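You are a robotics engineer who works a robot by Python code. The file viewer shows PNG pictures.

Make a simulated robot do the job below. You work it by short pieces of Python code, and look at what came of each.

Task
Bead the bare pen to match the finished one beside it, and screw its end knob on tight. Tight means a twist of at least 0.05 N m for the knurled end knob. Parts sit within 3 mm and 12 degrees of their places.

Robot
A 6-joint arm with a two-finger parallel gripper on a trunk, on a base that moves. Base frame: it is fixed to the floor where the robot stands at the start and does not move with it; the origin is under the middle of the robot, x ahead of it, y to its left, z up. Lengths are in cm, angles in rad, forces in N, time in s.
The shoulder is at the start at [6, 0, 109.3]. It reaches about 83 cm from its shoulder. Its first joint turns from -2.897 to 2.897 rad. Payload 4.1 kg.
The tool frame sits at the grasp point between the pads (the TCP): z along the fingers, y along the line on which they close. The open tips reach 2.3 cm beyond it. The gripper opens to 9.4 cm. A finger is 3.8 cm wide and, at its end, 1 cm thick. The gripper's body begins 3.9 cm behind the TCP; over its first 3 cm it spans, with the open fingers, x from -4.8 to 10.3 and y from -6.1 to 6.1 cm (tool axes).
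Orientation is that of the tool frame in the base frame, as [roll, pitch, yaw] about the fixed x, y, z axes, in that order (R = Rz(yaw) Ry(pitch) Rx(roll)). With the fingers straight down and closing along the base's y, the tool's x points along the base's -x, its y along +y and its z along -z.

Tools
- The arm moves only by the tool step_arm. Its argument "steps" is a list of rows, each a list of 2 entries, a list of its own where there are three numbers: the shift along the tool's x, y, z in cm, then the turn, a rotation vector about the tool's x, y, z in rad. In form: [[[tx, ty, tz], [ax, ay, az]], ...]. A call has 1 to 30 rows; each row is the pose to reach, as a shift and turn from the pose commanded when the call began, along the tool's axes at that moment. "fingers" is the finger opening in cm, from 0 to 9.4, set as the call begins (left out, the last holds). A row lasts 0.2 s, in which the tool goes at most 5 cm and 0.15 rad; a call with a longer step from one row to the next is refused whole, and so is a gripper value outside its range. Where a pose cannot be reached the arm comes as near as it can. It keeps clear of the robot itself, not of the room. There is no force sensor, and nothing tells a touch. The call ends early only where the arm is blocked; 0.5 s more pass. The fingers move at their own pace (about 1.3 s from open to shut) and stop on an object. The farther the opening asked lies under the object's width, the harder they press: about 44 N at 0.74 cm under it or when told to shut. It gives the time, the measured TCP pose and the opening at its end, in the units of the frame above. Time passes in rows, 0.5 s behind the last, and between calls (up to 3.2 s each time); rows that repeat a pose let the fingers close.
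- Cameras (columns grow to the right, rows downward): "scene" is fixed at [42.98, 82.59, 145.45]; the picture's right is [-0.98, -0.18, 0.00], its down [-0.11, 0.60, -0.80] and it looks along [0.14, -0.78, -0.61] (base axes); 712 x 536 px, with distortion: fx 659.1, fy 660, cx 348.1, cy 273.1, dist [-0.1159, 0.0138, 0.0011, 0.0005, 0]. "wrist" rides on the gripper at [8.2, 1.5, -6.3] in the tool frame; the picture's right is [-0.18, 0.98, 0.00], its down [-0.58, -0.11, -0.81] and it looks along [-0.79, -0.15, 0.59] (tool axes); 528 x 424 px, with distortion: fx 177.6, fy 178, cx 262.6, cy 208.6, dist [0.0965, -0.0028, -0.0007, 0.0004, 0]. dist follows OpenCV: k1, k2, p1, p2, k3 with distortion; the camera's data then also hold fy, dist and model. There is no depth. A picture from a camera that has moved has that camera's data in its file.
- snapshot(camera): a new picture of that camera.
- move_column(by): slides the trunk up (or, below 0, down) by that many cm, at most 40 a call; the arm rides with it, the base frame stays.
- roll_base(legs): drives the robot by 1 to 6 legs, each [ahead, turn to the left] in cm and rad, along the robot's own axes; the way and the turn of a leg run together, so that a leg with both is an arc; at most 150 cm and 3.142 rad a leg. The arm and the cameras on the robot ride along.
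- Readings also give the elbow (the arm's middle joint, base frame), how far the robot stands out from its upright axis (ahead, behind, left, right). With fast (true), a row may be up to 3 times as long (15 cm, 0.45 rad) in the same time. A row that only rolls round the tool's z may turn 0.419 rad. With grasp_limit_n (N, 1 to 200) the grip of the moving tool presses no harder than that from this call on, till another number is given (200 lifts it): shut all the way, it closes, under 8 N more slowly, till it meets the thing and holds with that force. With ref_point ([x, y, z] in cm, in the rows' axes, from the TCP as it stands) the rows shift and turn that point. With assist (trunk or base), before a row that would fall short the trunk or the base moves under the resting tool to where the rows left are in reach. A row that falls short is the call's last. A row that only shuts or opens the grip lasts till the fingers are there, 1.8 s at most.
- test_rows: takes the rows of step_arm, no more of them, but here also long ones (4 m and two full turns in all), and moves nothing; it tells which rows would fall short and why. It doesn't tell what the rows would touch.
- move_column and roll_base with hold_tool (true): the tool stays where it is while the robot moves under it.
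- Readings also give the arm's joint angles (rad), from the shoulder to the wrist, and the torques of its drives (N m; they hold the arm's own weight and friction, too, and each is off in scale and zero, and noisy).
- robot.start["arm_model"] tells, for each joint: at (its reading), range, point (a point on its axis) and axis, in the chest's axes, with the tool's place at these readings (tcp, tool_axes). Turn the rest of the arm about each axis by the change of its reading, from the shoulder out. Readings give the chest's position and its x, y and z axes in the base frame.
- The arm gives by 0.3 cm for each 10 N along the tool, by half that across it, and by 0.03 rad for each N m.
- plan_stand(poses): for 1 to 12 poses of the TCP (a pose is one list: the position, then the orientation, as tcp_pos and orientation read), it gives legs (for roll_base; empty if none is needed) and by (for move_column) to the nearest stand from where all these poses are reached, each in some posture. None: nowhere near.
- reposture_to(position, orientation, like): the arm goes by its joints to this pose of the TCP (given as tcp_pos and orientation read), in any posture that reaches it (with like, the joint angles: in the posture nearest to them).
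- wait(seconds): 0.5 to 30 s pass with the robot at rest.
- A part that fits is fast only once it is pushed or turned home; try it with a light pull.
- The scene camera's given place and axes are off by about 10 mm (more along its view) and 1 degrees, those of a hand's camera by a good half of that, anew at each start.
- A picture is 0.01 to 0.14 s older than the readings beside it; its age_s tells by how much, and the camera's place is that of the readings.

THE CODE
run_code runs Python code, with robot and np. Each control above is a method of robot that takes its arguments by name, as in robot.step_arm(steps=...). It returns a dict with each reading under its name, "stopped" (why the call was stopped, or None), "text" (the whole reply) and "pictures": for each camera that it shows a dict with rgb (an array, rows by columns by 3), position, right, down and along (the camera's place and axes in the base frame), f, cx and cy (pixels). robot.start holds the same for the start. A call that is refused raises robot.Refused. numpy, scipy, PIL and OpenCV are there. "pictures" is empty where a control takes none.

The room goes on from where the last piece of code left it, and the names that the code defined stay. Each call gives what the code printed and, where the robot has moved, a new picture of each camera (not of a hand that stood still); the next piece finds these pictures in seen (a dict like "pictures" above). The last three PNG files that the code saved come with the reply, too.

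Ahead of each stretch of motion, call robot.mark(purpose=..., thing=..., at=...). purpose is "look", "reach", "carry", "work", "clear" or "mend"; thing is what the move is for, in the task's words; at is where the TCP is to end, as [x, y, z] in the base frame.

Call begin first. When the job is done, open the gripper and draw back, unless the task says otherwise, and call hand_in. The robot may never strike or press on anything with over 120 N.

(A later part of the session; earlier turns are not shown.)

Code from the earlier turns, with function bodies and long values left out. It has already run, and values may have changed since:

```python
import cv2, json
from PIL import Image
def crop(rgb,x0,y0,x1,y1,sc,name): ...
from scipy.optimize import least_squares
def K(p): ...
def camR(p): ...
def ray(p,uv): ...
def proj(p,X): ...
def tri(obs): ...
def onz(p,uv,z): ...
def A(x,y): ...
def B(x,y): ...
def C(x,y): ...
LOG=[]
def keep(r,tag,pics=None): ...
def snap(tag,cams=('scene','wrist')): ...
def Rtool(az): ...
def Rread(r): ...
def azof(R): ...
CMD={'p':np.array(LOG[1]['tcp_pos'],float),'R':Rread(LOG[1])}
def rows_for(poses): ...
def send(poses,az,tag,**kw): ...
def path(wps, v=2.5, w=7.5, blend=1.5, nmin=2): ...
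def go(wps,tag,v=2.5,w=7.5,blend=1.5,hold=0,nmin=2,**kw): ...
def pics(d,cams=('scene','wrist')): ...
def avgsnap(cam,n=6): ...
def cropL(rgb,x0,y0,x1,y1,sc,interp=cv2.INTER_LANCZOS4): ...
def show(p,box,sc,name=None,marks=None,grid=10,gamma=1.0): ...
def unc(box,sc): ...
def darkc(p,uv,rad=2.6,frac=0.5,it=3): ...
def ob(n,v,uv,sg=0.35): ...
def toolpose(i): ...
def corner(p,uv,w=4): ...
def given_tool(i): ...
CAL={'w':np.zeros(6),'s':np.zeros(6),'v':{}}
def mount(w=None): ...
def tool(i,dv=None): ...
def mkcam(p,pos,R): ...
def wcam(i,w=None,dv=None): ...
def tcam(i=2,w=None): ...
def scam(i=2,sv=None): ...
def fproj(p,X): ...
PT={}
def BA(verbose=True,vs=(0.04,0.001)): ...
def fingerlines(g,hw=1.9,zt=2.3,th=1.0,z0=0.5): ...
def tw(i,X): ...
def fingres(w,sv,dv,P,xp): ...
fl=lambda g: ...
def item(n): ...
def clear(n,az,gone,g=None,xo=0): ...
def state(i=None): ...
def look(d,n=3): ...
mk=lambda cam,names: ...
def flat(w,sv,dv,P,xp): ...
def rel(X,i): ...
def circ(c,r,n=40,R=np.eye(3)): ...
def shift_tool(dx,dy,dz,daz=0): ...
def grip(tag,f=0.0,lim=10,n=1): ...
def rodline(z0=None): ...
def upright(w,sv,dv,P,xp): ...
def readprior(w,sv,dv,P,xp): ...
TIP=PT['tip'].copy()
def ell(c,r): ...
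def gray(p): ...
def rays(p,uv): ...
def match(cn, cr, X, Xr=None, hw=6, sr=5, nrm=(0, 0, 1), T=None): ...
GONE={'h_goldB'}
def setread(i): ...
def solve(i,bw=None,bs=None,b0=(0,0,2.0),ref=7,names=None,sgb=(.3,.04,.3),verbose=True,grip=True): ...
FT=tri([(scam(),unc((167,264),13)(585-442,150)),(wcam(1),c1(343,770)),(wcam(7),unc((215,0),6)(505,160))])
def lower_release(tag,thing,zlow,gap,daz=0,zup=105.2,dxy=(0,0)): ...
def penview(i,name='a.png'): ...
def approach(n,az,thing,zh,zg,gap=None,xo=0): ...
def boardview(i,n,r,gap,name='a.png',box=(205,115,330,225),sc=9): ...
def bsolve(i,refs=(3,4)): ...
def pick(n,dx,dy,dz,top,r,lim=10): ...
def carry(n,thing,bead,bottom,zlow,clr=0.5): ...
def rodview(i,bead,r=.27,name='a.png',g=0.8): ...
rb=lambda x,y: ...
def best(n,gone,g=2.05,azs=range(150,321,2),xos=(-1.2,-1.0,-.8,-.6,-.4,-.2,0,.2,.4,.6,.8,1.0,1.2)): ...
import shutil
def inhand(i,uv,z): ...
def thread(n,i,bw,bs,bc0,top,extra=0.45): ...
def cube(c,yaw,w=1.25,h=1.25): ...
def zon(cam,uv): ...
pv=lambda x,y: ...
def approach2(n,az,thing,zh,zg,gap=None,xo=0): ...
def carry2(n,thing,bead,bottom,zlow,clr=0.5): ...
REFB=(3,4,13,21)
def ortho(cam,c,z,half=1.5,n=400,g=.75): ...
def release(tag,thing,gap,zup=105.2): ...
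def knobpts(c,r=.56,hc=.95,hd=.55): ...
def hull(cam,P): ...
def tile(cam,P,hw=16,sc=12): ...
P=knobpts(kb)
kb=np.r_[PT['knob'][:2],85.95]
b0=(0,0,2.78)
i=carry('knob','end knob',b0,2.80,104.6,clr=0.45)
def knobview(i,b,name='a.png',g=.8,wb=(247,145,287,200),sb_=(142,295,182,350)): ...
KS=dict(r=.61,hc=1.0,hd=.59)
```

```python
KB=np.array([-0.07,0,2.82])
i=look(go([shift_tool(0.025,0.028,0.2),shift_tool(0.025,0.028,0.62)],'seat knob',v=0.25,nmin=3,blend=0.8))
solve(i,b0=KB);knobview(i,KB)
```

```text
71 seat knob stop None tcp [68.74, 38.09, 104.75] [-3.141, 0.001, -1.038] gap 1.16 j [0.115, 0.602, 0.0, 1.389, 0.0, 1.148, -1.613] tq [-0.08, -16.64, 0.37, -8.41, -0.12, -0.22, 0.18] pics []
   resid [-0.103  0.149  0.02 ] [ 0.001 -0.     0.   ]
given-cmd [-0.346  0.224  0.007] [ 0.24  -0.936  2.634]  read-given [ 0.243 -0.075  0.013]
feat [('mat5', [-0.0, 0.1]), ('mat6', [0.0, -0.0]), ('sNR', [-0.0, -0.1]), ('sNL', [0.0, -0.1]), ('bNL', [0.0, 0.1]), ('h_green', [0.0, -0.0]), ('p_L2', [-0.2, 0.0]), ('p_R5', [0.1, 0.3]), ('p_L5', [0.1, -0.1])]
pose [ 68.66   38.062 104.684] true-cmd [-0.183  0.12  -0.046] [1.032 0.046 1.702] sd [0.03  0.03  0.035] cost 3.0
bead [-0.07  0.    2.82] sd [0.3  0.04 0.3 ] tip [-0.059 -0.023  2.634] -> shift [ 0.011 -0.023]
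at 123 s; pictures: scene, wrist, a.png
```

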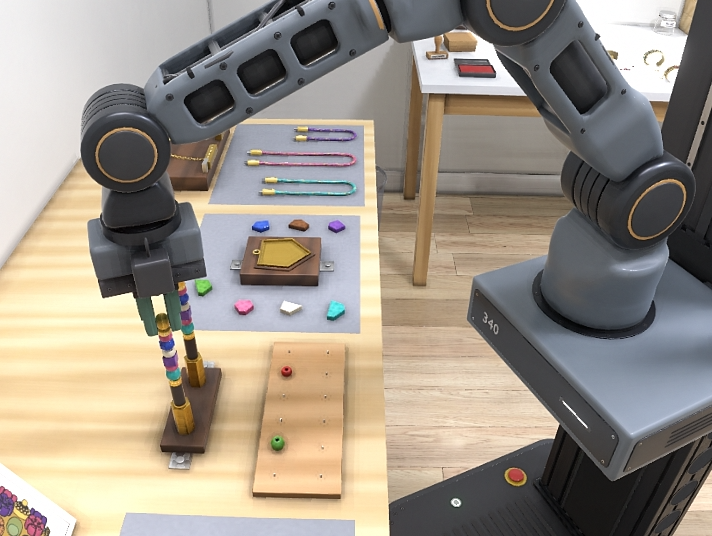

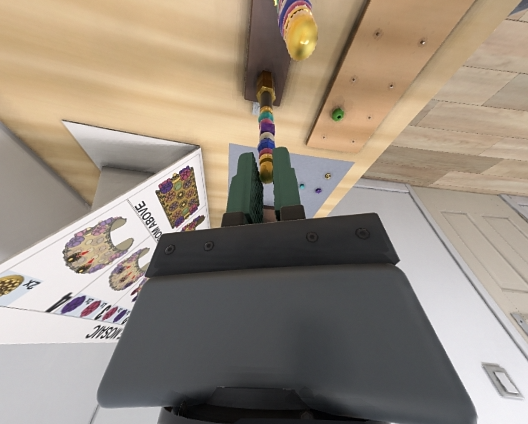

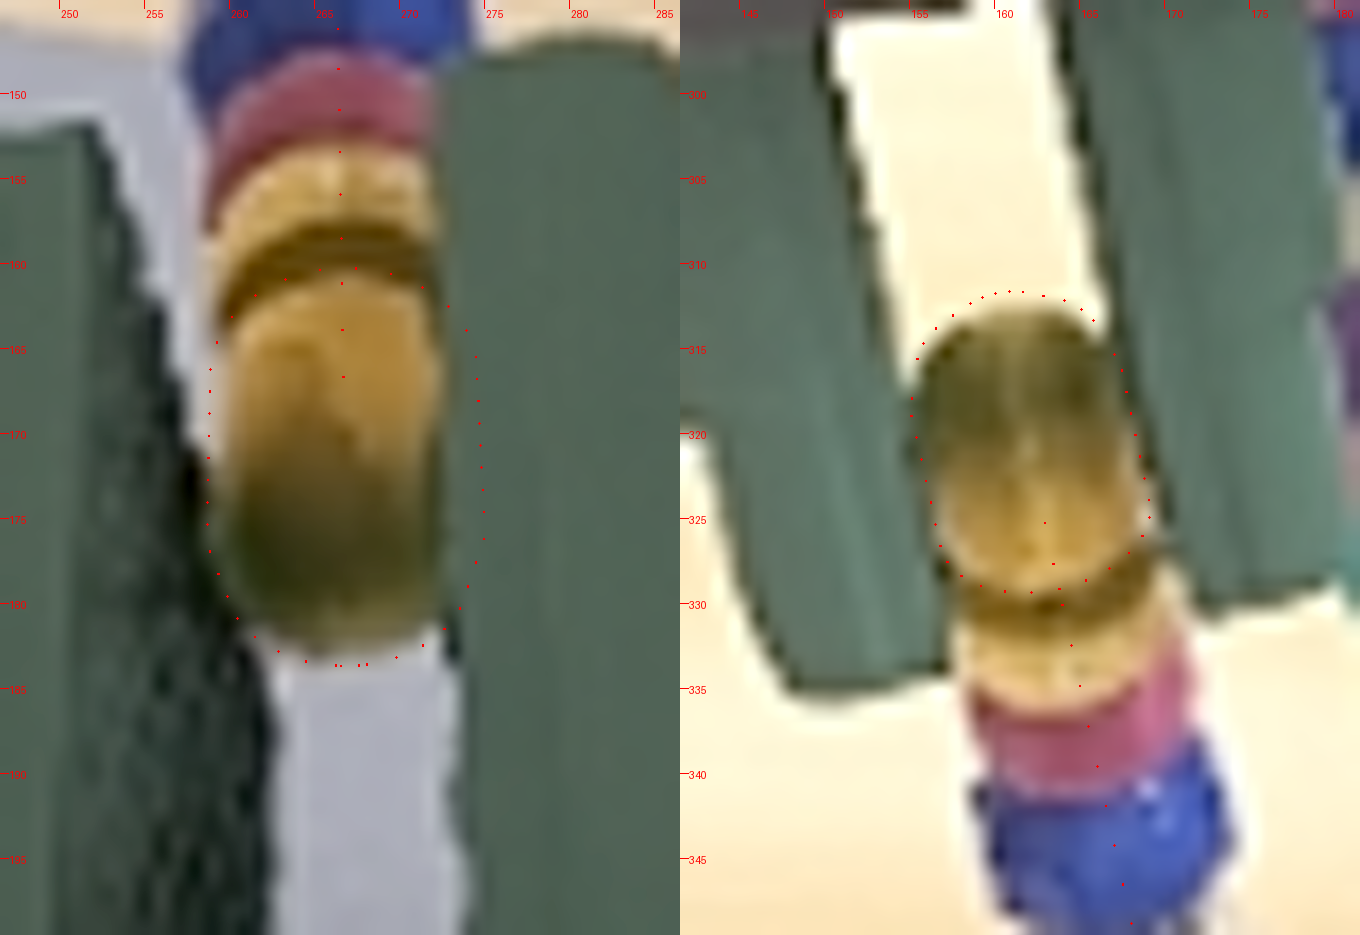

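```python
robot.mark(purpose='work',thing='end knob',at=[TIP[0],TIP[1],104.35])
i=look(go([shift_tool(0.0,-0.01,0.2)],'press knob',v=0.15,nmin=2))
solve(i,b0=KB);knobview(i,KB)
```

```text
72 press knob stop None tcp [68.58, 38.08, 104.61] [-3.141, -0.001, -1.038] gap 1.16 j [0.113, 0.604, 0.0, 1.391, -0.002, 1.145, -1.613] tq [0.02, -16.6, 0.33, -8.35, -0.12, -0.2, 0.16] pics []
   resid [-0.272  0.134  0.08 ] [-0.001 -0.001  0.   ]
given-cmd [-0.275  0.069  0.09 ] [-0.616 -1.04   3.978]  read-given [ 0.003  0.064 -0.01 ]
feat [('mat5', [-0.1, 0.1]), ('mat6', [0.0, 0.1]), ('sNR', [0.1, -0.1]), ('sNL', [0.1, -0.2]), ('bNL', [0.0, 0.2]), ('h_green', [0.0, -0.1]), ('p_L2', [-0.1, 0.1]), ('p_R5', [0.2, 0.1]), ('p_L5', [-0.2, -0.0]), ('p_R3', [-0.1, -0.2])]
pose [ 68.634  38.103 104.517] true-cmd [-0.218  0.156 -0.013] [ 0.336 -0.852  1.925] sd [0.029 0.032 0.032] cost 4.1
bead [-0.07  0.    2.82] sd [0.3  0.04 0.3 ] tip [-0.013 -0.024  2.467] -> shift [ 0.057 -0.024]
at 124 s; pictures: scene, wrist, a.png
```

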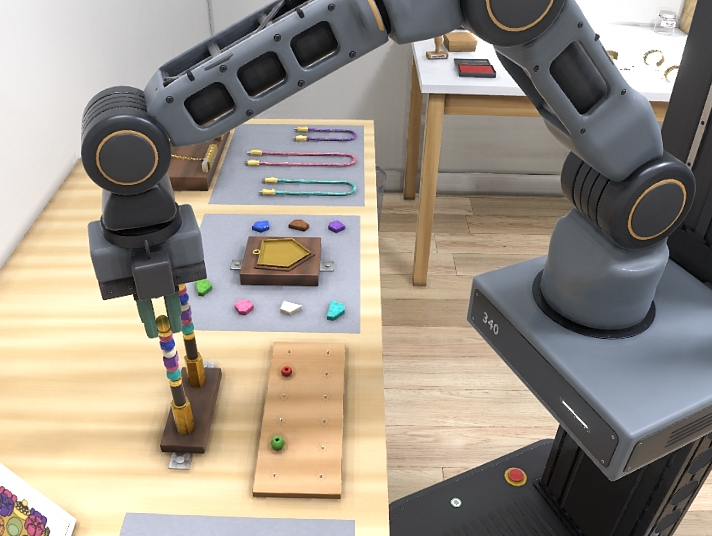

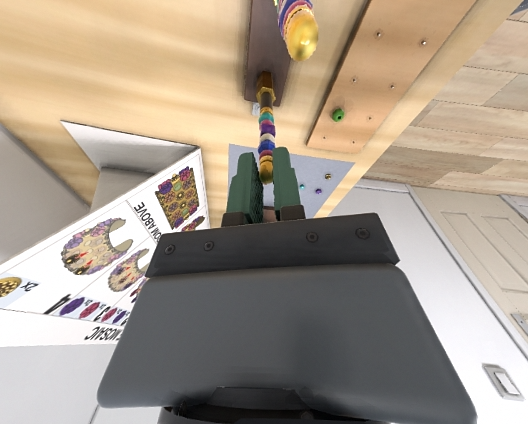

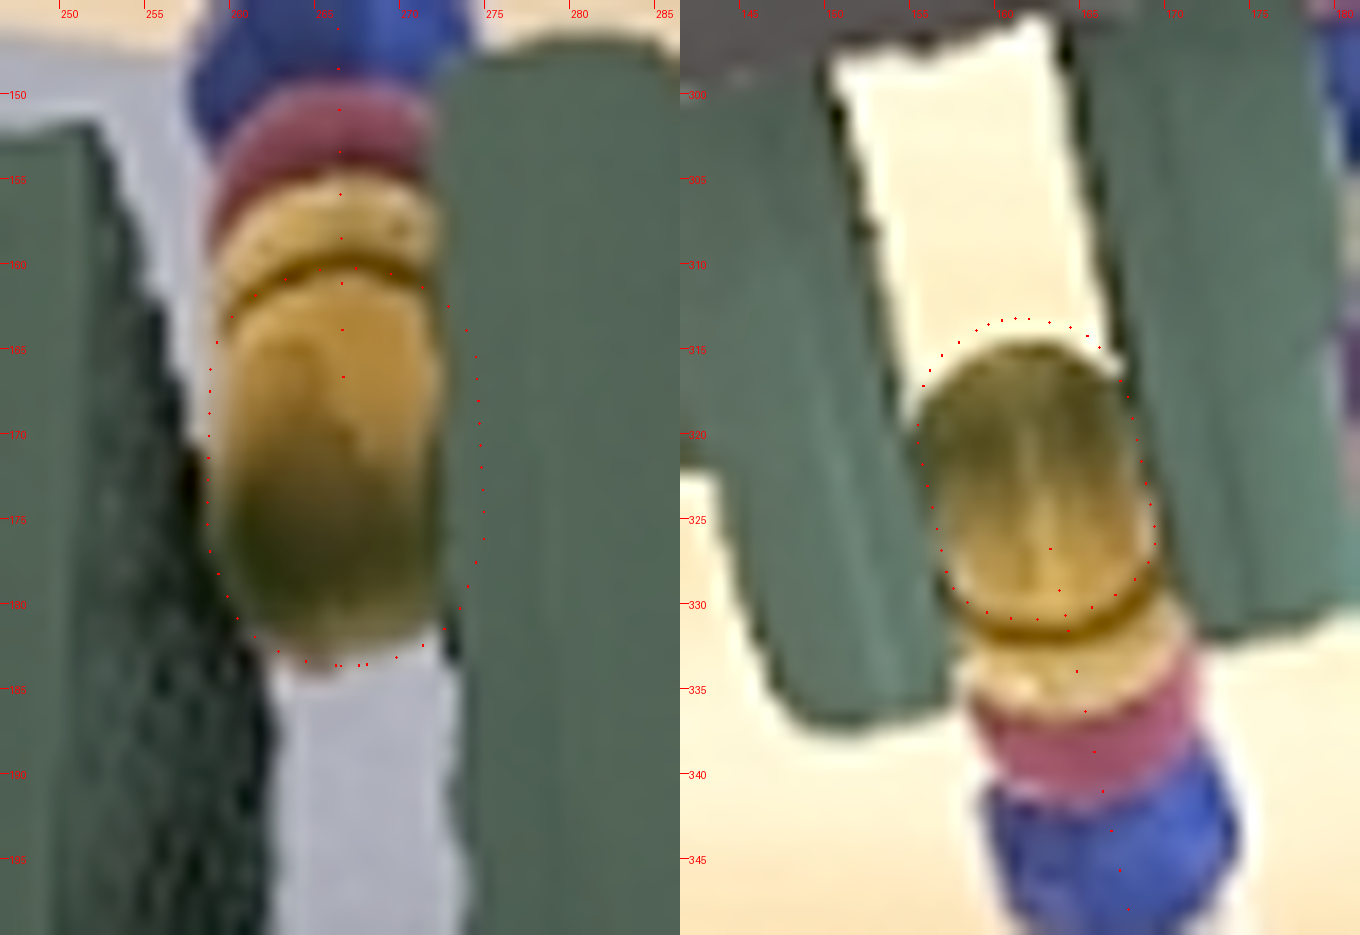

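```python
def screw(daz,dz,tag,step=8.5,dxy=(0,0),piv=None,hold=0,**kw):
    piv=np.array([KB[0],KB[1],0]) if piv is None else np.array(piv)
    c0=CMD['p']+CMD['R']@piv; d=CMD['R']@np.array([dxy[0],dxy[1],0]); n=int(np.ceil(abs(daz)/step-1e-9)); a0=CMD['az'];poses=[]
    for k in range(1,n+1):
        s_=k/n;R=Rtool(a0+daz*s_);poses.append((c0+d*min(1,k/3)-[0,0,dz*min(1,s_*1.0)]-R@piv,R))
    return send(poses+[poses[-1]]*hold,a0+daz,tag,**kw)
d=screw(-254,0.2,'screw 1',dxy=(0.04,-0.015));i=look(d)
print(d['text'])
def kv2(i,name='a.png'):
    W=LOG[i]['pictures']['wrist'];S=LOG[i]['pictures']['scene']
    a=show(W,(247,140,287,195),17,None,grid=5,gamma=.8);c=show(S,(132,290,202,400),8,None,grid=10,gamma=.8)
    c=np.pad(c,((0,a.shape[0]-c.shape[0]),(0,0),(0,0)));Image.fromarray(np.hstack([a,c])).save(name)
kv2(i)
```

```text
73 screw 1 stop None tcp [68.69, 38.21, 104.6] [3.136, 0.0, 0.812] gap 1.16 j [0.112, 0.607, 0.0, 1.388, -0.005, 1.143, 2.827] tq [0.19, -14.65, 0.15, -6.86, -0.07, -0.22, 0.14] pics []
   resid [-0.208  0.179  0.27 ] [-0.004 -0.004  0.   ]
given-cmd [-0.276  0.075 -0.003] [-6.281 -3.288  0.787]  read-given [0.068 0.104 0.273]
Traceback (most recent call last):
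  File "code62", line 9, in <module>
    print(d['text'])
          ~^^^^^^^^
KeyError: 'text'
at 130 s; pictures: scene, wrist
```

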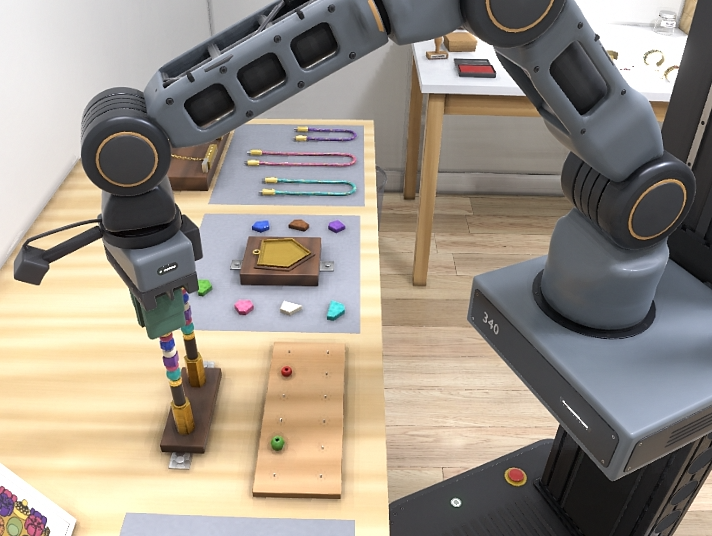

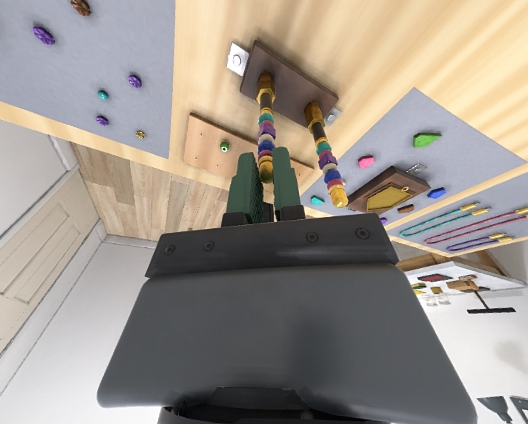

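```python
def kv2(i,name='a.png'):
    W=LOG[i]['pictures']['wrist'];S=LOG[i]['pictures']['scene']
    a=show(W,(247,140,287,195),17,None,grid=5,gamma=.8);c=show(S,(132,290,202,400),8,None,grid=10,gamma=.8)
    c=np.pad(c,((0,a.shape[0]-c.shape[0]),(0,0),(0,0)));Image.fromarray(np.hstack([a,c])).save(name)
kv2(73)
show(LOG[73]['pictures']['wrist'],(240,85,360,215),9,'b.png')
def prof(i):
    W=LOG[i]['pictures']['wrist']['rgb'].astype(float);p=W[146:186,265:269].mean(1);p=p/W[230:260,240:290].mean()*60
    return p
for v in(71,72,73): print(v,np.round(prof(v)[:,0]).astype(int))
```

```text
71 [ 52  67 154 168 169 163 137 174 249 248 220 196 102 101 102 171 213 212 215 209 202 192 184 166 138 125 107  93  84  74  65  60  59  63  78 104 116 150 220
 219]
72 [ 46  43  45  79 154 160 151 124 100 163 250 221 213 172 114 190 223 218 218 210 203 194 185 166 138 125 106  92  81  71  62  55  55  61  76 103 116 148 188
 224]
73 [ 50  44  43  74 155 156 147 118  88 131 253 230 215 189 124 180 235 229 225 211 200 186 174 153 125 111  97  85  77  68  61  56  55  55  65  85  97 157 232
 232]
at 130 s; pictures: a.png, b.png
```

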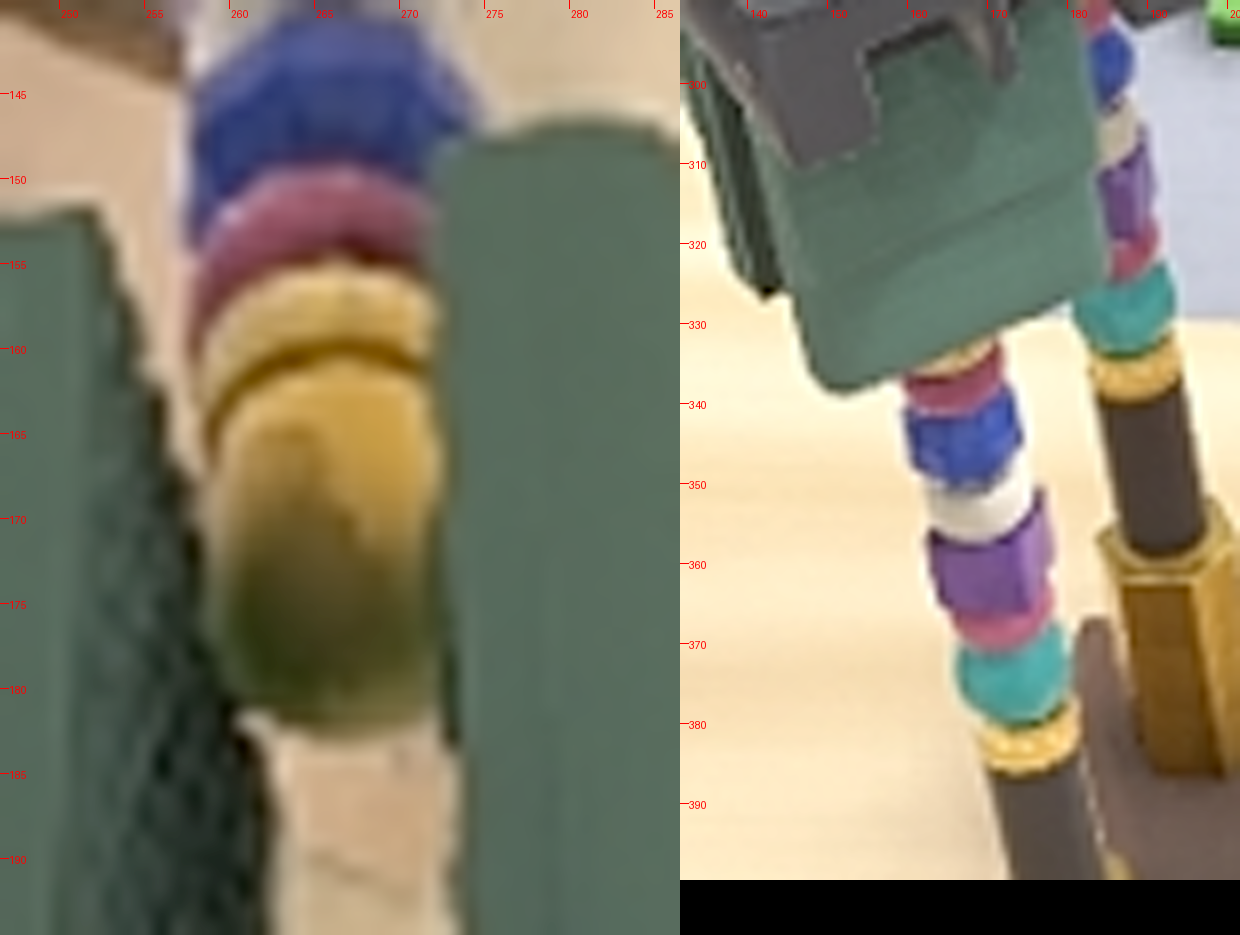

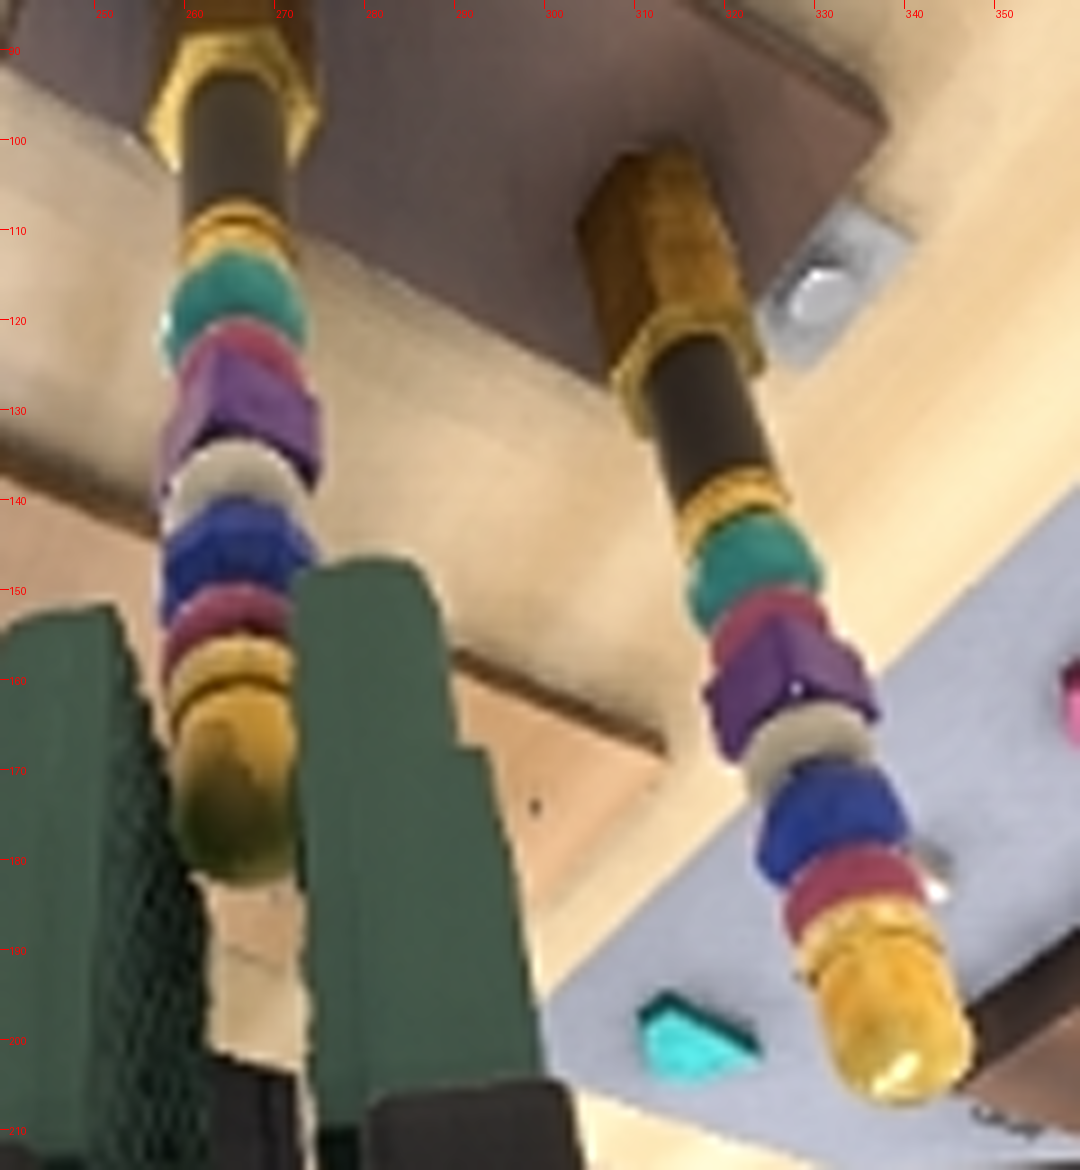

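```python
def roll(daz,tag,step,press=0.0,shift=(0,0,0),**kw):
    # first row: small shift and turn; the rest only roll round the tool's z
    p=CMD['p']+np.array(shift,float)-[0,0,press];a0=CMD['az'];sg=np.sign(daz);a=[6.0];
    rest=abs(daz)-6-8; n=int(np.ceil(rest/step)); a+=list(6+rest*np.arange(1,n+1)/n)+[abs(daz)]
    return send([(p,Rtool(a0+sg*x)) for x in a],a0+daz,tag,**kw)
def stroke(k,lim,shift=(0,0,0),press=0.1,span=326):
    robot.mark(purpose='work',thing='end knob',at=[TIP[0],TIP[1],104.35])
    send([(CMD['p'].copy(),CMD['R'])],CMD['az'],'open %d'%k,fingers=2.0)
    j=look(roll(span,'rewind %d'%k,23,shift=shift))
    grip('regrip %d'%k,lim=lim)
    i=look(roll(-span,'screw %d'%k,17,press=press))
    a=show(LOG[j]['pictures']['wrist'],(247,140,287,195),17,None,grid=5,gamma=.8,marks=[fproj(tcam(),[[0,0,z] for z in np.linspace(1,7,14)])]);b=show(LOG[i]['pictures']['wrist'],(247,140,287,195),17,None,grid=5,gamma=.8)
    Image.fromarray(np.hstack([a,b])).save('a.png')
    for v in(j,i): print(v,np.round(prof(v)[:,0]).astype(int))
    return j,i
sh=CMD['R']@np.array([KB[0],0,0])+[0,0,0.1]
j,i=stroke(2,12,shift=sh)
```

```text
74 open 2 stop None tcp [68.64, 38.13, 104.32] [3.137, -0.002, 0.808] gap 1.97 j [0.112, 0.609, 0.0, 1.393, -0.005, 1.138, 2.829] tq [0.0, -17.07, 0.35, -8.32, -0.12, -0.26, 0.07] pics []
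   resid [-0.258  0.099 -0.01 ] [-0.002 -0.005 -0.004]
75 rewind 2 stop None tcp [68.72, 38.09, 104.42] [3.14, 0.0, 0.227] gap 1.97 j [0.113, 0.607, 0.0, 1.391, -0.003, 1.143, -2.873] tq [0.41, -16.65, 0.26, -8.34, -0.15, -0.2, 0.12] pics []
   resid [-0.13  0.11 -0.01] [-0.002 -0.     0.009]
given-cmd [-0.213  0.087  0.046] [-1.555 -0.322  7.715]  read-given [ 0.084  0.024 -0.056]
76 regrip 2 stop None tcp [68.71, 38.1, 104.4] [3.14, 0.0, 0.227] gap 1.16 j [0.113, 0.607, 0.0, 1.391, -0.003, 1.143, -2.873] tq [0.19, -16.71, 0.31, -8.63, -0.1, -0.2, 0.12] pics []
   resid [-0.14  0.12 -0.03] [-0.002 -0.     0.009]
77 screw 2 stop None tcp [68.64, 38.17, 104.38] [3.138, 0.001, 0.814] gap 1.16 j [0.113, 0.606, 0.0, 1.395, -0.003, 1.138, 2.824] tq [-0.01, -16.31, 0.24, -8.43, -0.07, -0.12, 0.13] pics []
   resid [-0.21  0.19  0.05] [-0.003 -0.002  0.002]
given-cmd [-0.281  0.062  0.045] [-2.049 -3.434  3.867]  read-given [0.072 0.128 0.005]
75 [ 46  43  46  78 159 165 166 153 129 169 272 256 247 213 127 239 240 240 241 237 235 232 230 231 222 212 195 182 166 154 222 232 217 179 166 166 172 245 297
 292]
77 [ 51  45  41  68 147 150 144 120  88  94 234 242 200 200 134 214 230 226 223 206 193 181 160 145 122 103  91  82  76  68  62  57  56  59  73  98 113 165 233
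 236]
at 140 s; pictures: scene, wrist, a.png
```

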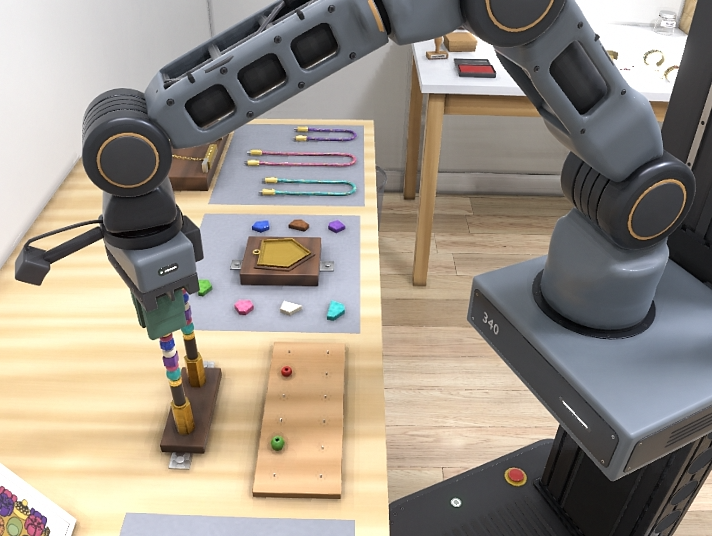

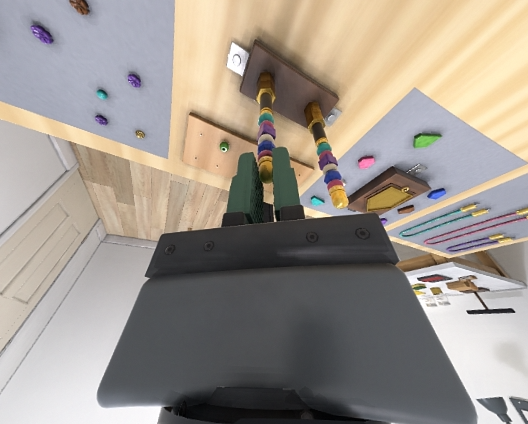

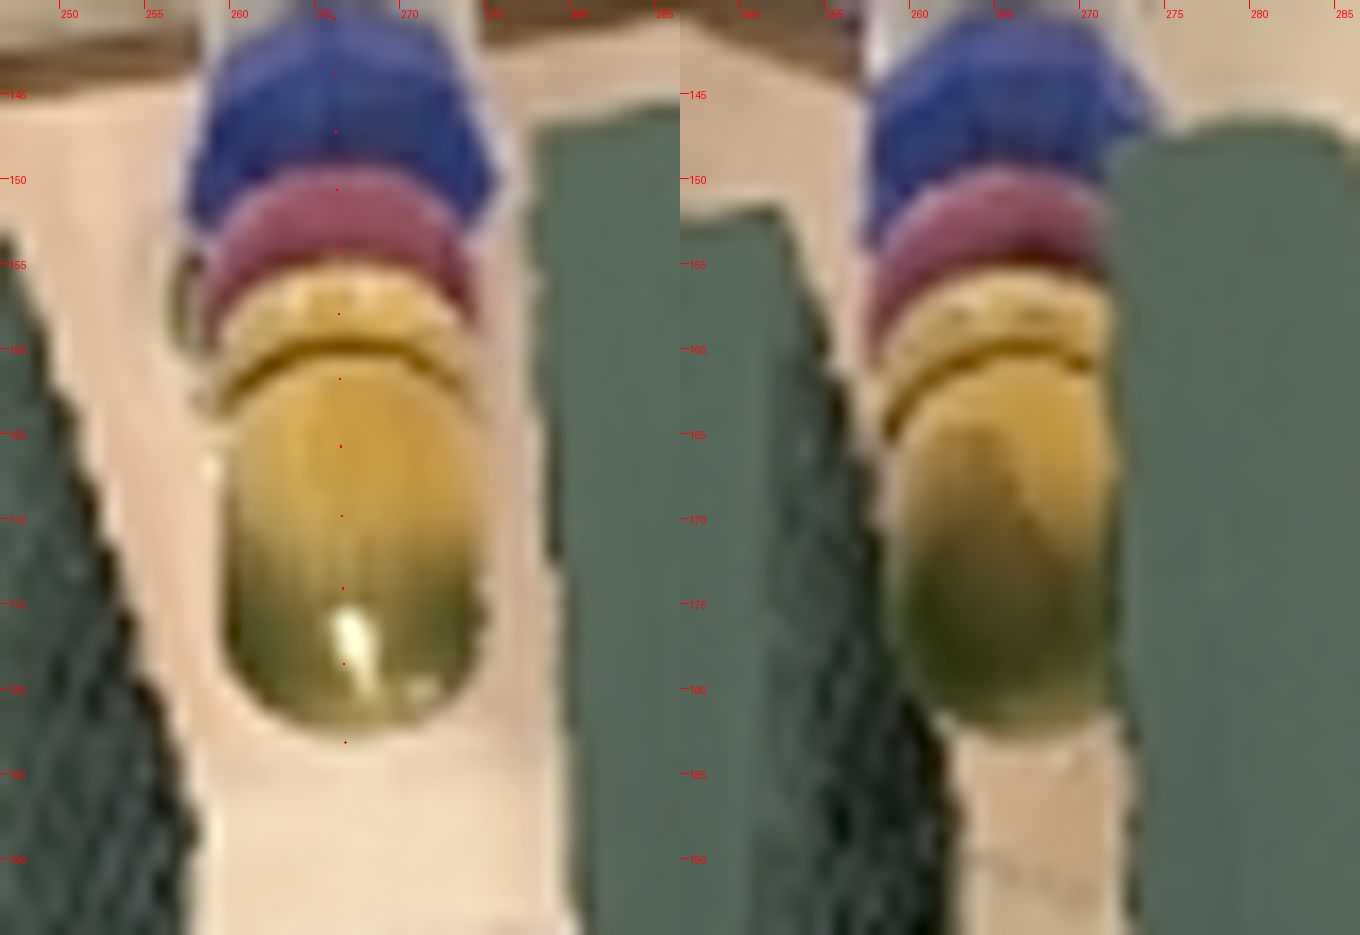

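```python
for v in(73,75,77): setread(v)
show(LOG[77]['pictures']['wrist'],(130,25,450,215),4,'a.png',marks=mk(wcam(77),[n for n in PT if n not in GONE]),grid=20)
show(LOG[75]['pictures']['wrist'],(130,25,450,215),4,'b.png',marks=mk(wcam(75),[n for n in PT if n not in GONE]),grid=20)
a=show(LOG[75]['pictures']['scene'],(132,270,202,400),8,None);b=show(LOG[77]['pictures']['scene'],(132,270,202,400),8,None)
Image.fromarray(np.hstack([a,b])).save('c.png')
```

```text
at 140 s; pictures: a.png, b.png, c.png
```

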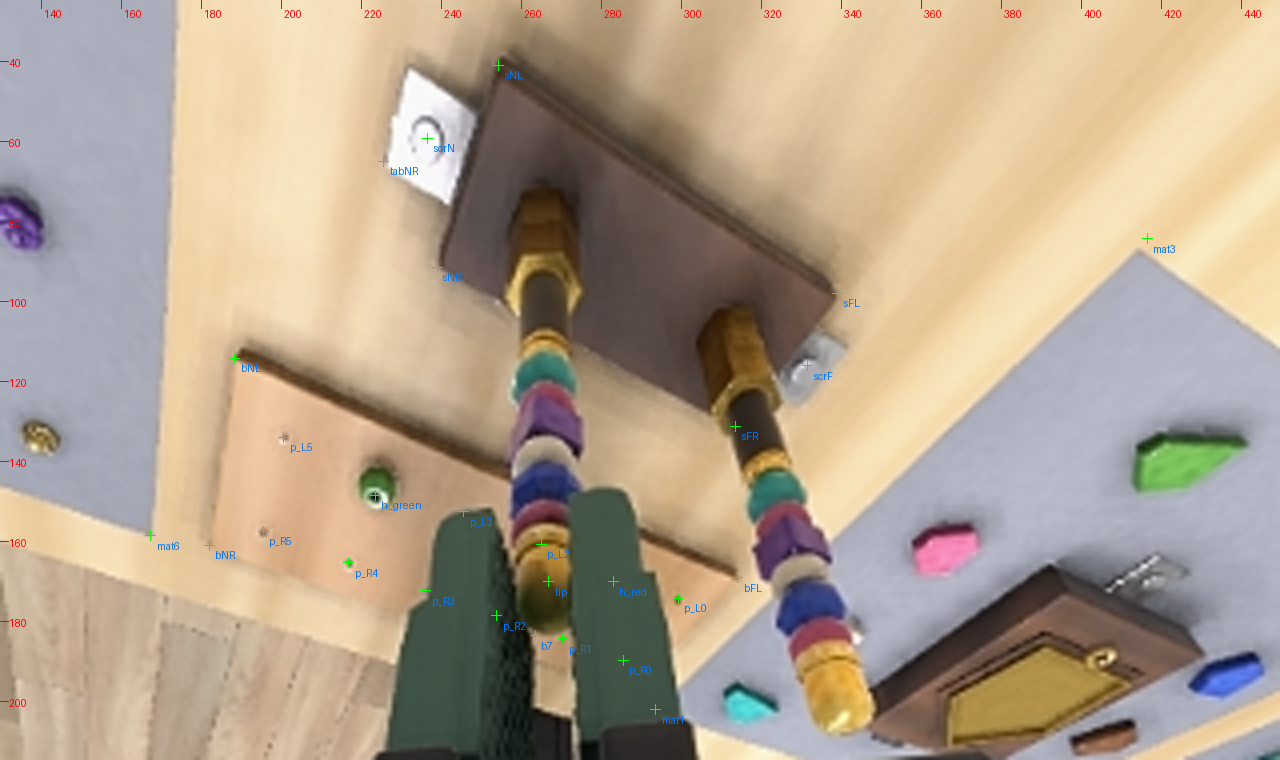

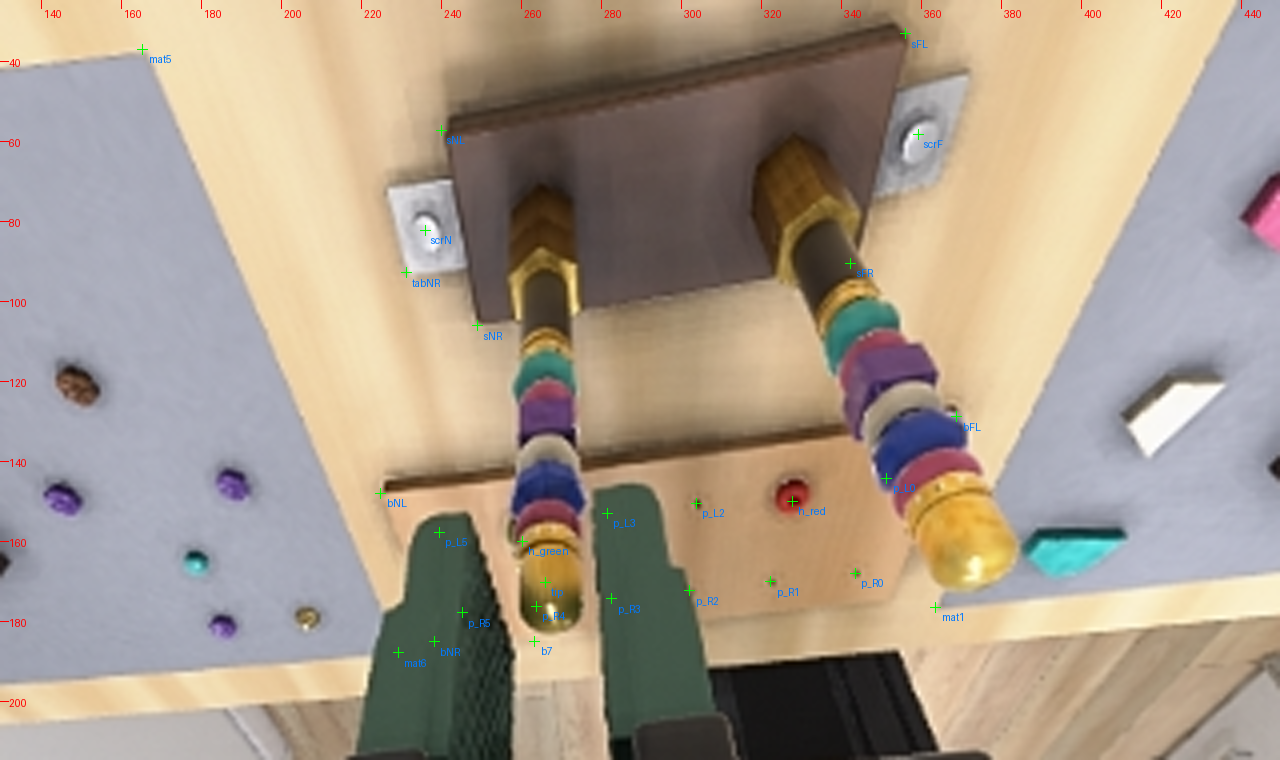

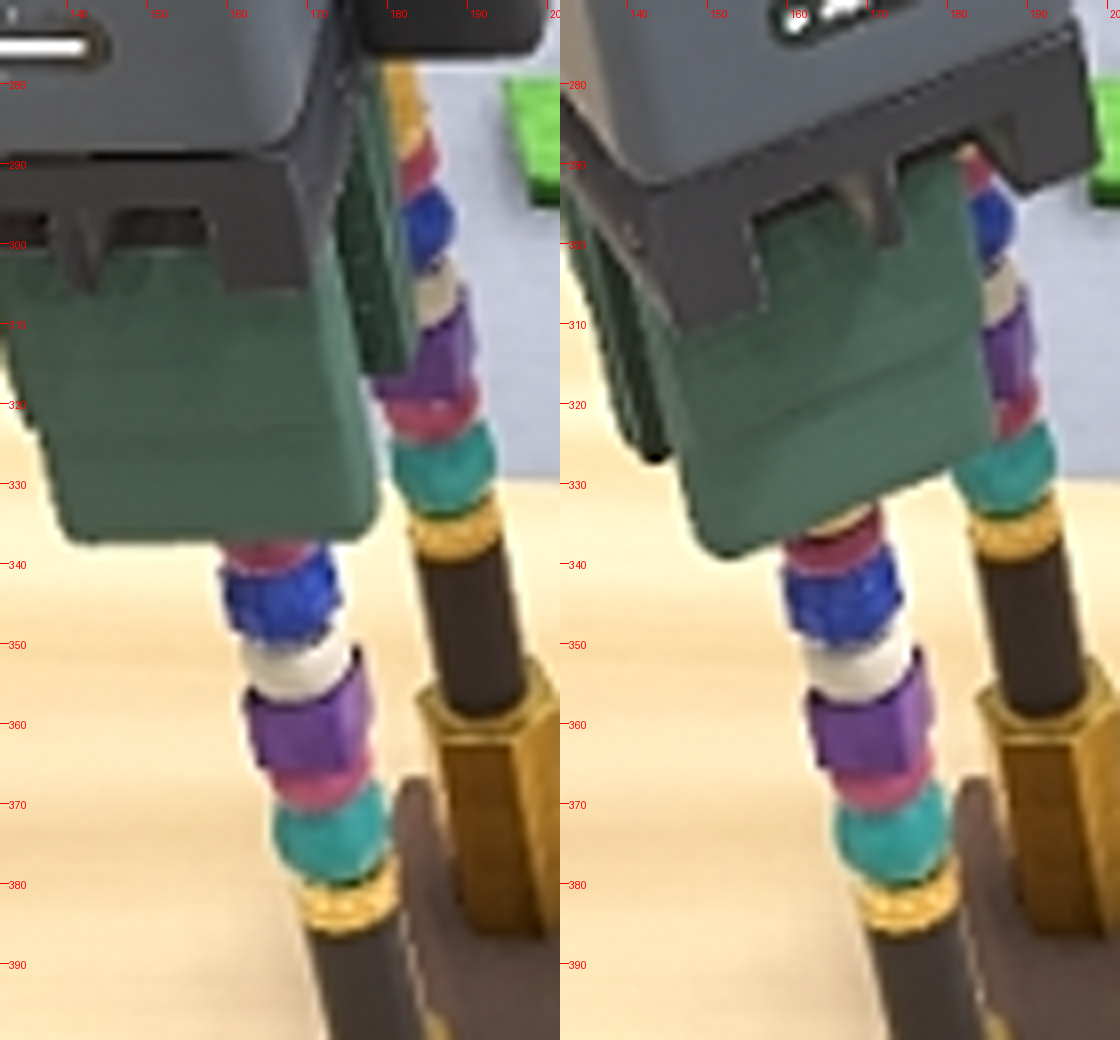

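```python
def pnp(i,o):
    setread(i);dv0=CAL['v'][i].copy()
    f=lambda dv:np.concatenate([(dv[:3]-dv0[:3])/.12,(dv[3:]-dv0[3:])/.0015]+[(fproj(wcam(i,None,dv),PT[n])-uv)/.4 for n,uv in o])
    res=least_squares(f,dv0,loss='soft_l1');CAL['v'][i]=res.x;t,R=tool(i)
    print(i,'pose',t,'true-cmd',t-LOG[i]['cmd'][0],[(n,np.round(fproj(wcam(i),PT[n])-uv,1).tolist()) for n,uv in o])
q=unc((130,25),4)
W75=LOG[75]['pictures']['wrist']
pnp(75,[('mat5',corner(W75,q(148,52))),('scrN',q(428,232)),('scrF',q(918,139)),('sNR',q(479,325)),('h_red',q(794,501)),('p_L2',q(698,504)),('p_R1',q(773,582)),('p_R0',q(858,574)),('tabNR',q(409,274))])
W77=LOG[77]['pictures']['wrist']
pnp(77,[('mat6',corner(W77,q(152,535))),('scrN',q(428,139)),('scrF',q(805,368)),('sNR',q(440,267)),('h_green',q(376,496)),('p_L5',q(284,438)),('p_R5',q(264,533)),('p_R4',q(349,564)),('p_L0',q(679,599)),('tabNR',q(385,163))])
setread(73);solve(73,ref=77,names=['mat6','scrN','scrF','sNR','h_green','p_L5','p_R5','p_R4','p_L0','tabNR','sFL','sNL','bNL','bFL','mat3'])
def unroll(cam,xy,z0=92.5,z1=104.5,half=1.1,s=80):
    # picture of the vertical plane through the front of the pen, facing the camera
    d=cam['position'][:2]-xy;d/=np.linalg.norm(d);e=np.array([-d[1],d[0]])
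    a,z=np.meshgrid(np.linspace(-half,half,int(2*half*s)),np.linspace(z1,z0,int((z1-z0)*s)))
    P=np.stack([xy[0]+a*e[0]+.6*d[0],xy[1]+a*e[1]+.6*d[1],z],-1);u=fproj(cam,P).astype(np.float32)
    im=cv2.remap(cam['rgb'],u[...,0],u[...,1],cv2.INTER_CUBIC)
    for zz in range(93,105): cv2.line(im,(0,int((z1-zz)*s)),(12,int((z1-zz)*s)),(255,0,0),1);cv2.putText(im,str(zz),(0,int((z1-zz)*s)-2),0,.35,(255,0,0))
    return im
FPX=FT[0][:2]
Image.fromarray(np.hstack([unroll(wcam(v),xy,z1=105) for v in(73,75,77) for xy in(TIP[:2],FPX)]+[unroll(scam(2),FPX,z1=105),unroll(scam(72),TIP[:2],z1=105)])).save('a.png')
```

```text
[166.6  37.6] [166.23  37.69]
75 pose [ 68.739  38.15  104.473] true-cmd [-0.111  0.17   0.043] [('mat5', [0.1, -0.0]), ('scrN', [-0.1, -0.1]), ('scrF', [0.4, -0.7]), ('sNR', [0.2, 0.5]), ('h_red', [-0.1, 0.2]), ('p_L2', [-0.1, 0.0]), ('p_R1', [-0.3, 0.1]), ('p_R0', [-0.4, -0.1]), ('tabNR', [-0.1, 0.1])]
[167.6 158.4] [167.429 158.712]
77 pose [ 68.63   38.157 104.375] true-cmd [-0.22   0.177  0.045] [('mat6', [0.0, -0.0]), ('scrN', [0.1, 0.2]), ('scrF', [0.7, -0.3]), ('sNR', [-0.5, 0.4]), ('h_green', [-0.0, 0.0]), ('p_L5', [0.1, 0.0]), ('p_R5', [-0.1, -0.2]), ('p_R4', [0.0, -0.1]), ('p_L0', [-0.1, 0.0]), ('tabNR', [-0.1, -0.1])]
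feat [('mat6', [-0.1, -0.0]), ('scrN', [-0.0, -0.0]), ('scrF', [0.2, -0.2]), ('sNR', [-0.0, 0.0]), ('h_green', [-0.1, 0.0]), ('p_L5', [0.4, -0.1]), ('p_R5', [-0.1, 0.0]), ('p_R4', [0.2, 0.3]), ('p_L0', [-0.2, 0.2]), ('tabNR', [0.0, -0.1]), ('sFL', [-0.1, -0.0]), ('sNL', [0.0, 0.1]), ('bNL', [-0.0, 0.0]), ('bFL', [0.1, -0.1]), ('mat3', [-0.1, -0.0])]
pose [ 68.68   38.217 104.497] true-cmd [-0.218  0.186  0.167] [-4.501 -2.89   1.21 ] sd [0.025 0.026 0.024] cost 5.7
bead [0. 0. 2.] sd [0.3  0.04 0.3 ] tip [-0.083  0.027  2.447] -> shift [-0.083  0.027]
at 140 s; pictures: a.png
```

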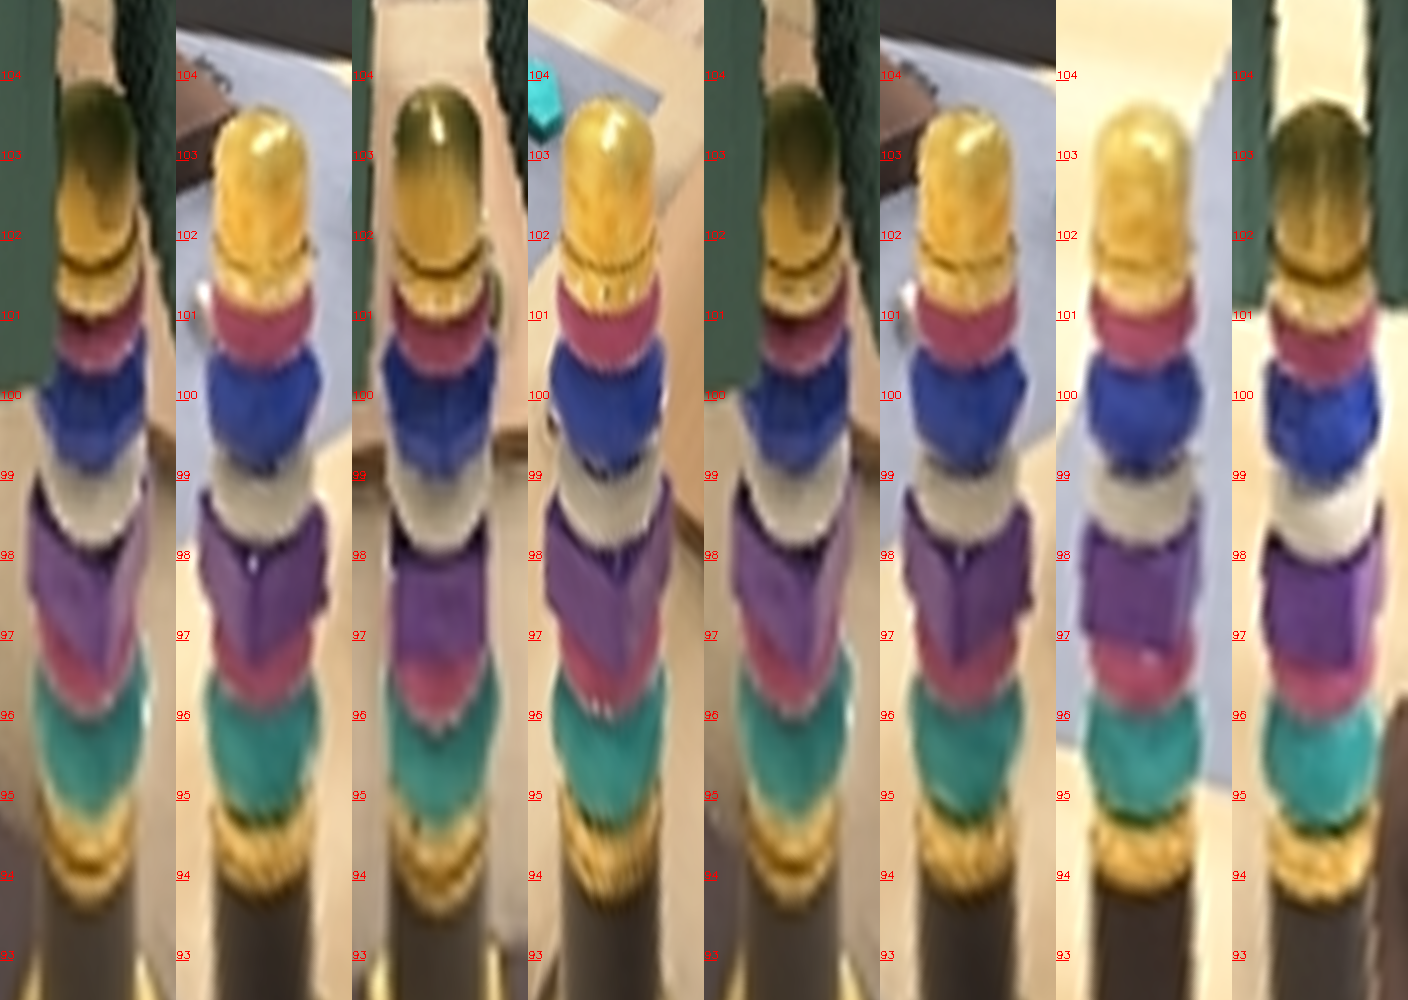

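```python
base=np.array([d['joint torques'][6] for d in LOG[2:73]]);print('free wrist torque',base.mean(),base.std())
def tq(n):
    T=[]
    for _ in range(n):
        r=robot.wait(seconds=0.5);T.append(r['joint torques'])
    T=np.array(T);print(T[:,6],'mean',T.mean(0),'j',r['joint angles'],r['orientation'],r['finger_gap']);return T
T=tq(4)
```

```text
free wrist torque 0.12436619718309859 0.030706809556582355
[0.08 0.1  0.12 0.11] mean [  0.225 -16.6     0.362  -8.367  -0.098  -0.16    0.102] j [0.113, 0.606, 0.0, 1.395, -0.003, 1.138, 2.819] [3.137, 0.001, 0.817] 1.16
at 142 s; pictures: scene, wrist
```

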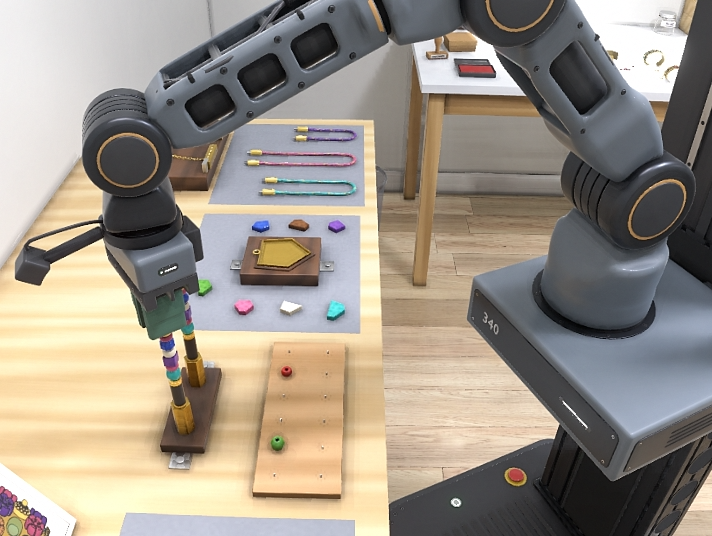

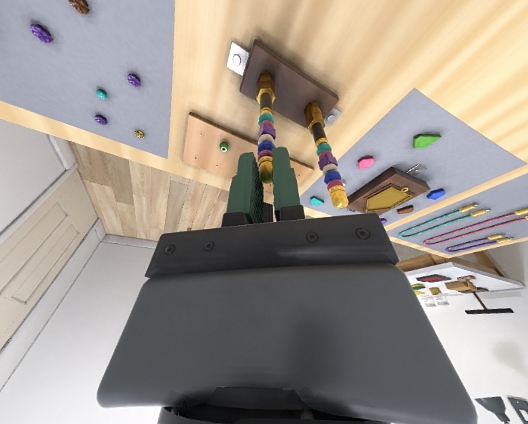

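```python
robot.mark(purpose='work',thing='end knob',at=[TIP[0],TIP[1],104.55])
i=look(go([shift_tool(0,0,-0.2)],'pull test',v=0.15,nmin=2))
solve(i,ref=77,names=['mat6','scrN','scrF','sNR','h_green','p_L5','p_R5','p_R4','p_L0','tabNR','sFL','sNL','bNL','bFL','mat3'])
for v in(77,i): print(v,np.round(prof(v)[:,0]).astype(int))
Image.fromarray(np.hstack([unroll(wcam(v),TIP[:2],z0=89,z1=105,s=70,half=1.5) for v in(77,i)]+[unroll(scam(v),TIP[:2],z0=89,z1=105,s=70,half=1.5) for v in(77,i)])).save('a.png')
```

```text
78 pull test stop None tcp [68.69, 38.17, 104.65] [3.137, 0.001, 0.817] gap 1.16 j [0.113, 0.604, 0.0, 1.391, -0.003, 1.145, 2.819] tq [0.23, -17.57, 0.34, -8.83, -0.11, -0.13, 0.14] pics []
   resid [-0.16  0.19  0.12] [-0.004 -0.003  0.005]
given-cmd [-0.236  0.104  0.014] [-3.469 -3.162  5.222]  read-given [0.077 0.086 0.106]
feat [('mat6', [0.0, -0.0]), ('scrN', [-0.0, 0.1]), ('scrF', [0.2, 0.0]), ('sNR', [-0.0, 0.0]), ('h_green', [-0.1, 0.1]), ('p_L5', [0.3, -0.3]), ('p_R5', [-0.2, 0.3]), ('p_R4', [-0.0, -0.1]), ('p_L0', [-0.2, -0.1]), ('tabNR', [0.0, 0.0]), ('sFL', [0.1, 0.0]), ('sNL', [-0.0, -0.0]), ('bNL', [0.0, 0.0]), ('bFL', [-0.1, 0.1]), ('mat3', [-0.0, -0.1])]
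pose [ 68.632  38.172 104.581] true-cmd [-0.218  0.192  0.051] [-3.293 -3.017  5.801] sd [0.024 0.026 0.023] cost 5.3
bead [0. 0. 2.] sd [0.3  0.04 0.3 ] tip [-0.02   0.033  2.532] -> shift [-0.02   0.033]
77 [ 51  45  41  68 147 150 144 120  88  94 234 242 200 200 134 214 230 226 223 206 193 181 160 145 122 103  91  82  76  68  62  57  56  59  73  98 113 165 233
 236]
78 [ 51  44  42  63 137 151 144 121  88  95 234 239 198 199 133 212 231 227 223 206 193 181 161 145 122 104  92  83  76  68  61  58  57  58  74  99 114 167 235
 235]
at 144 s; pictures: scene, wrist, a.png
```

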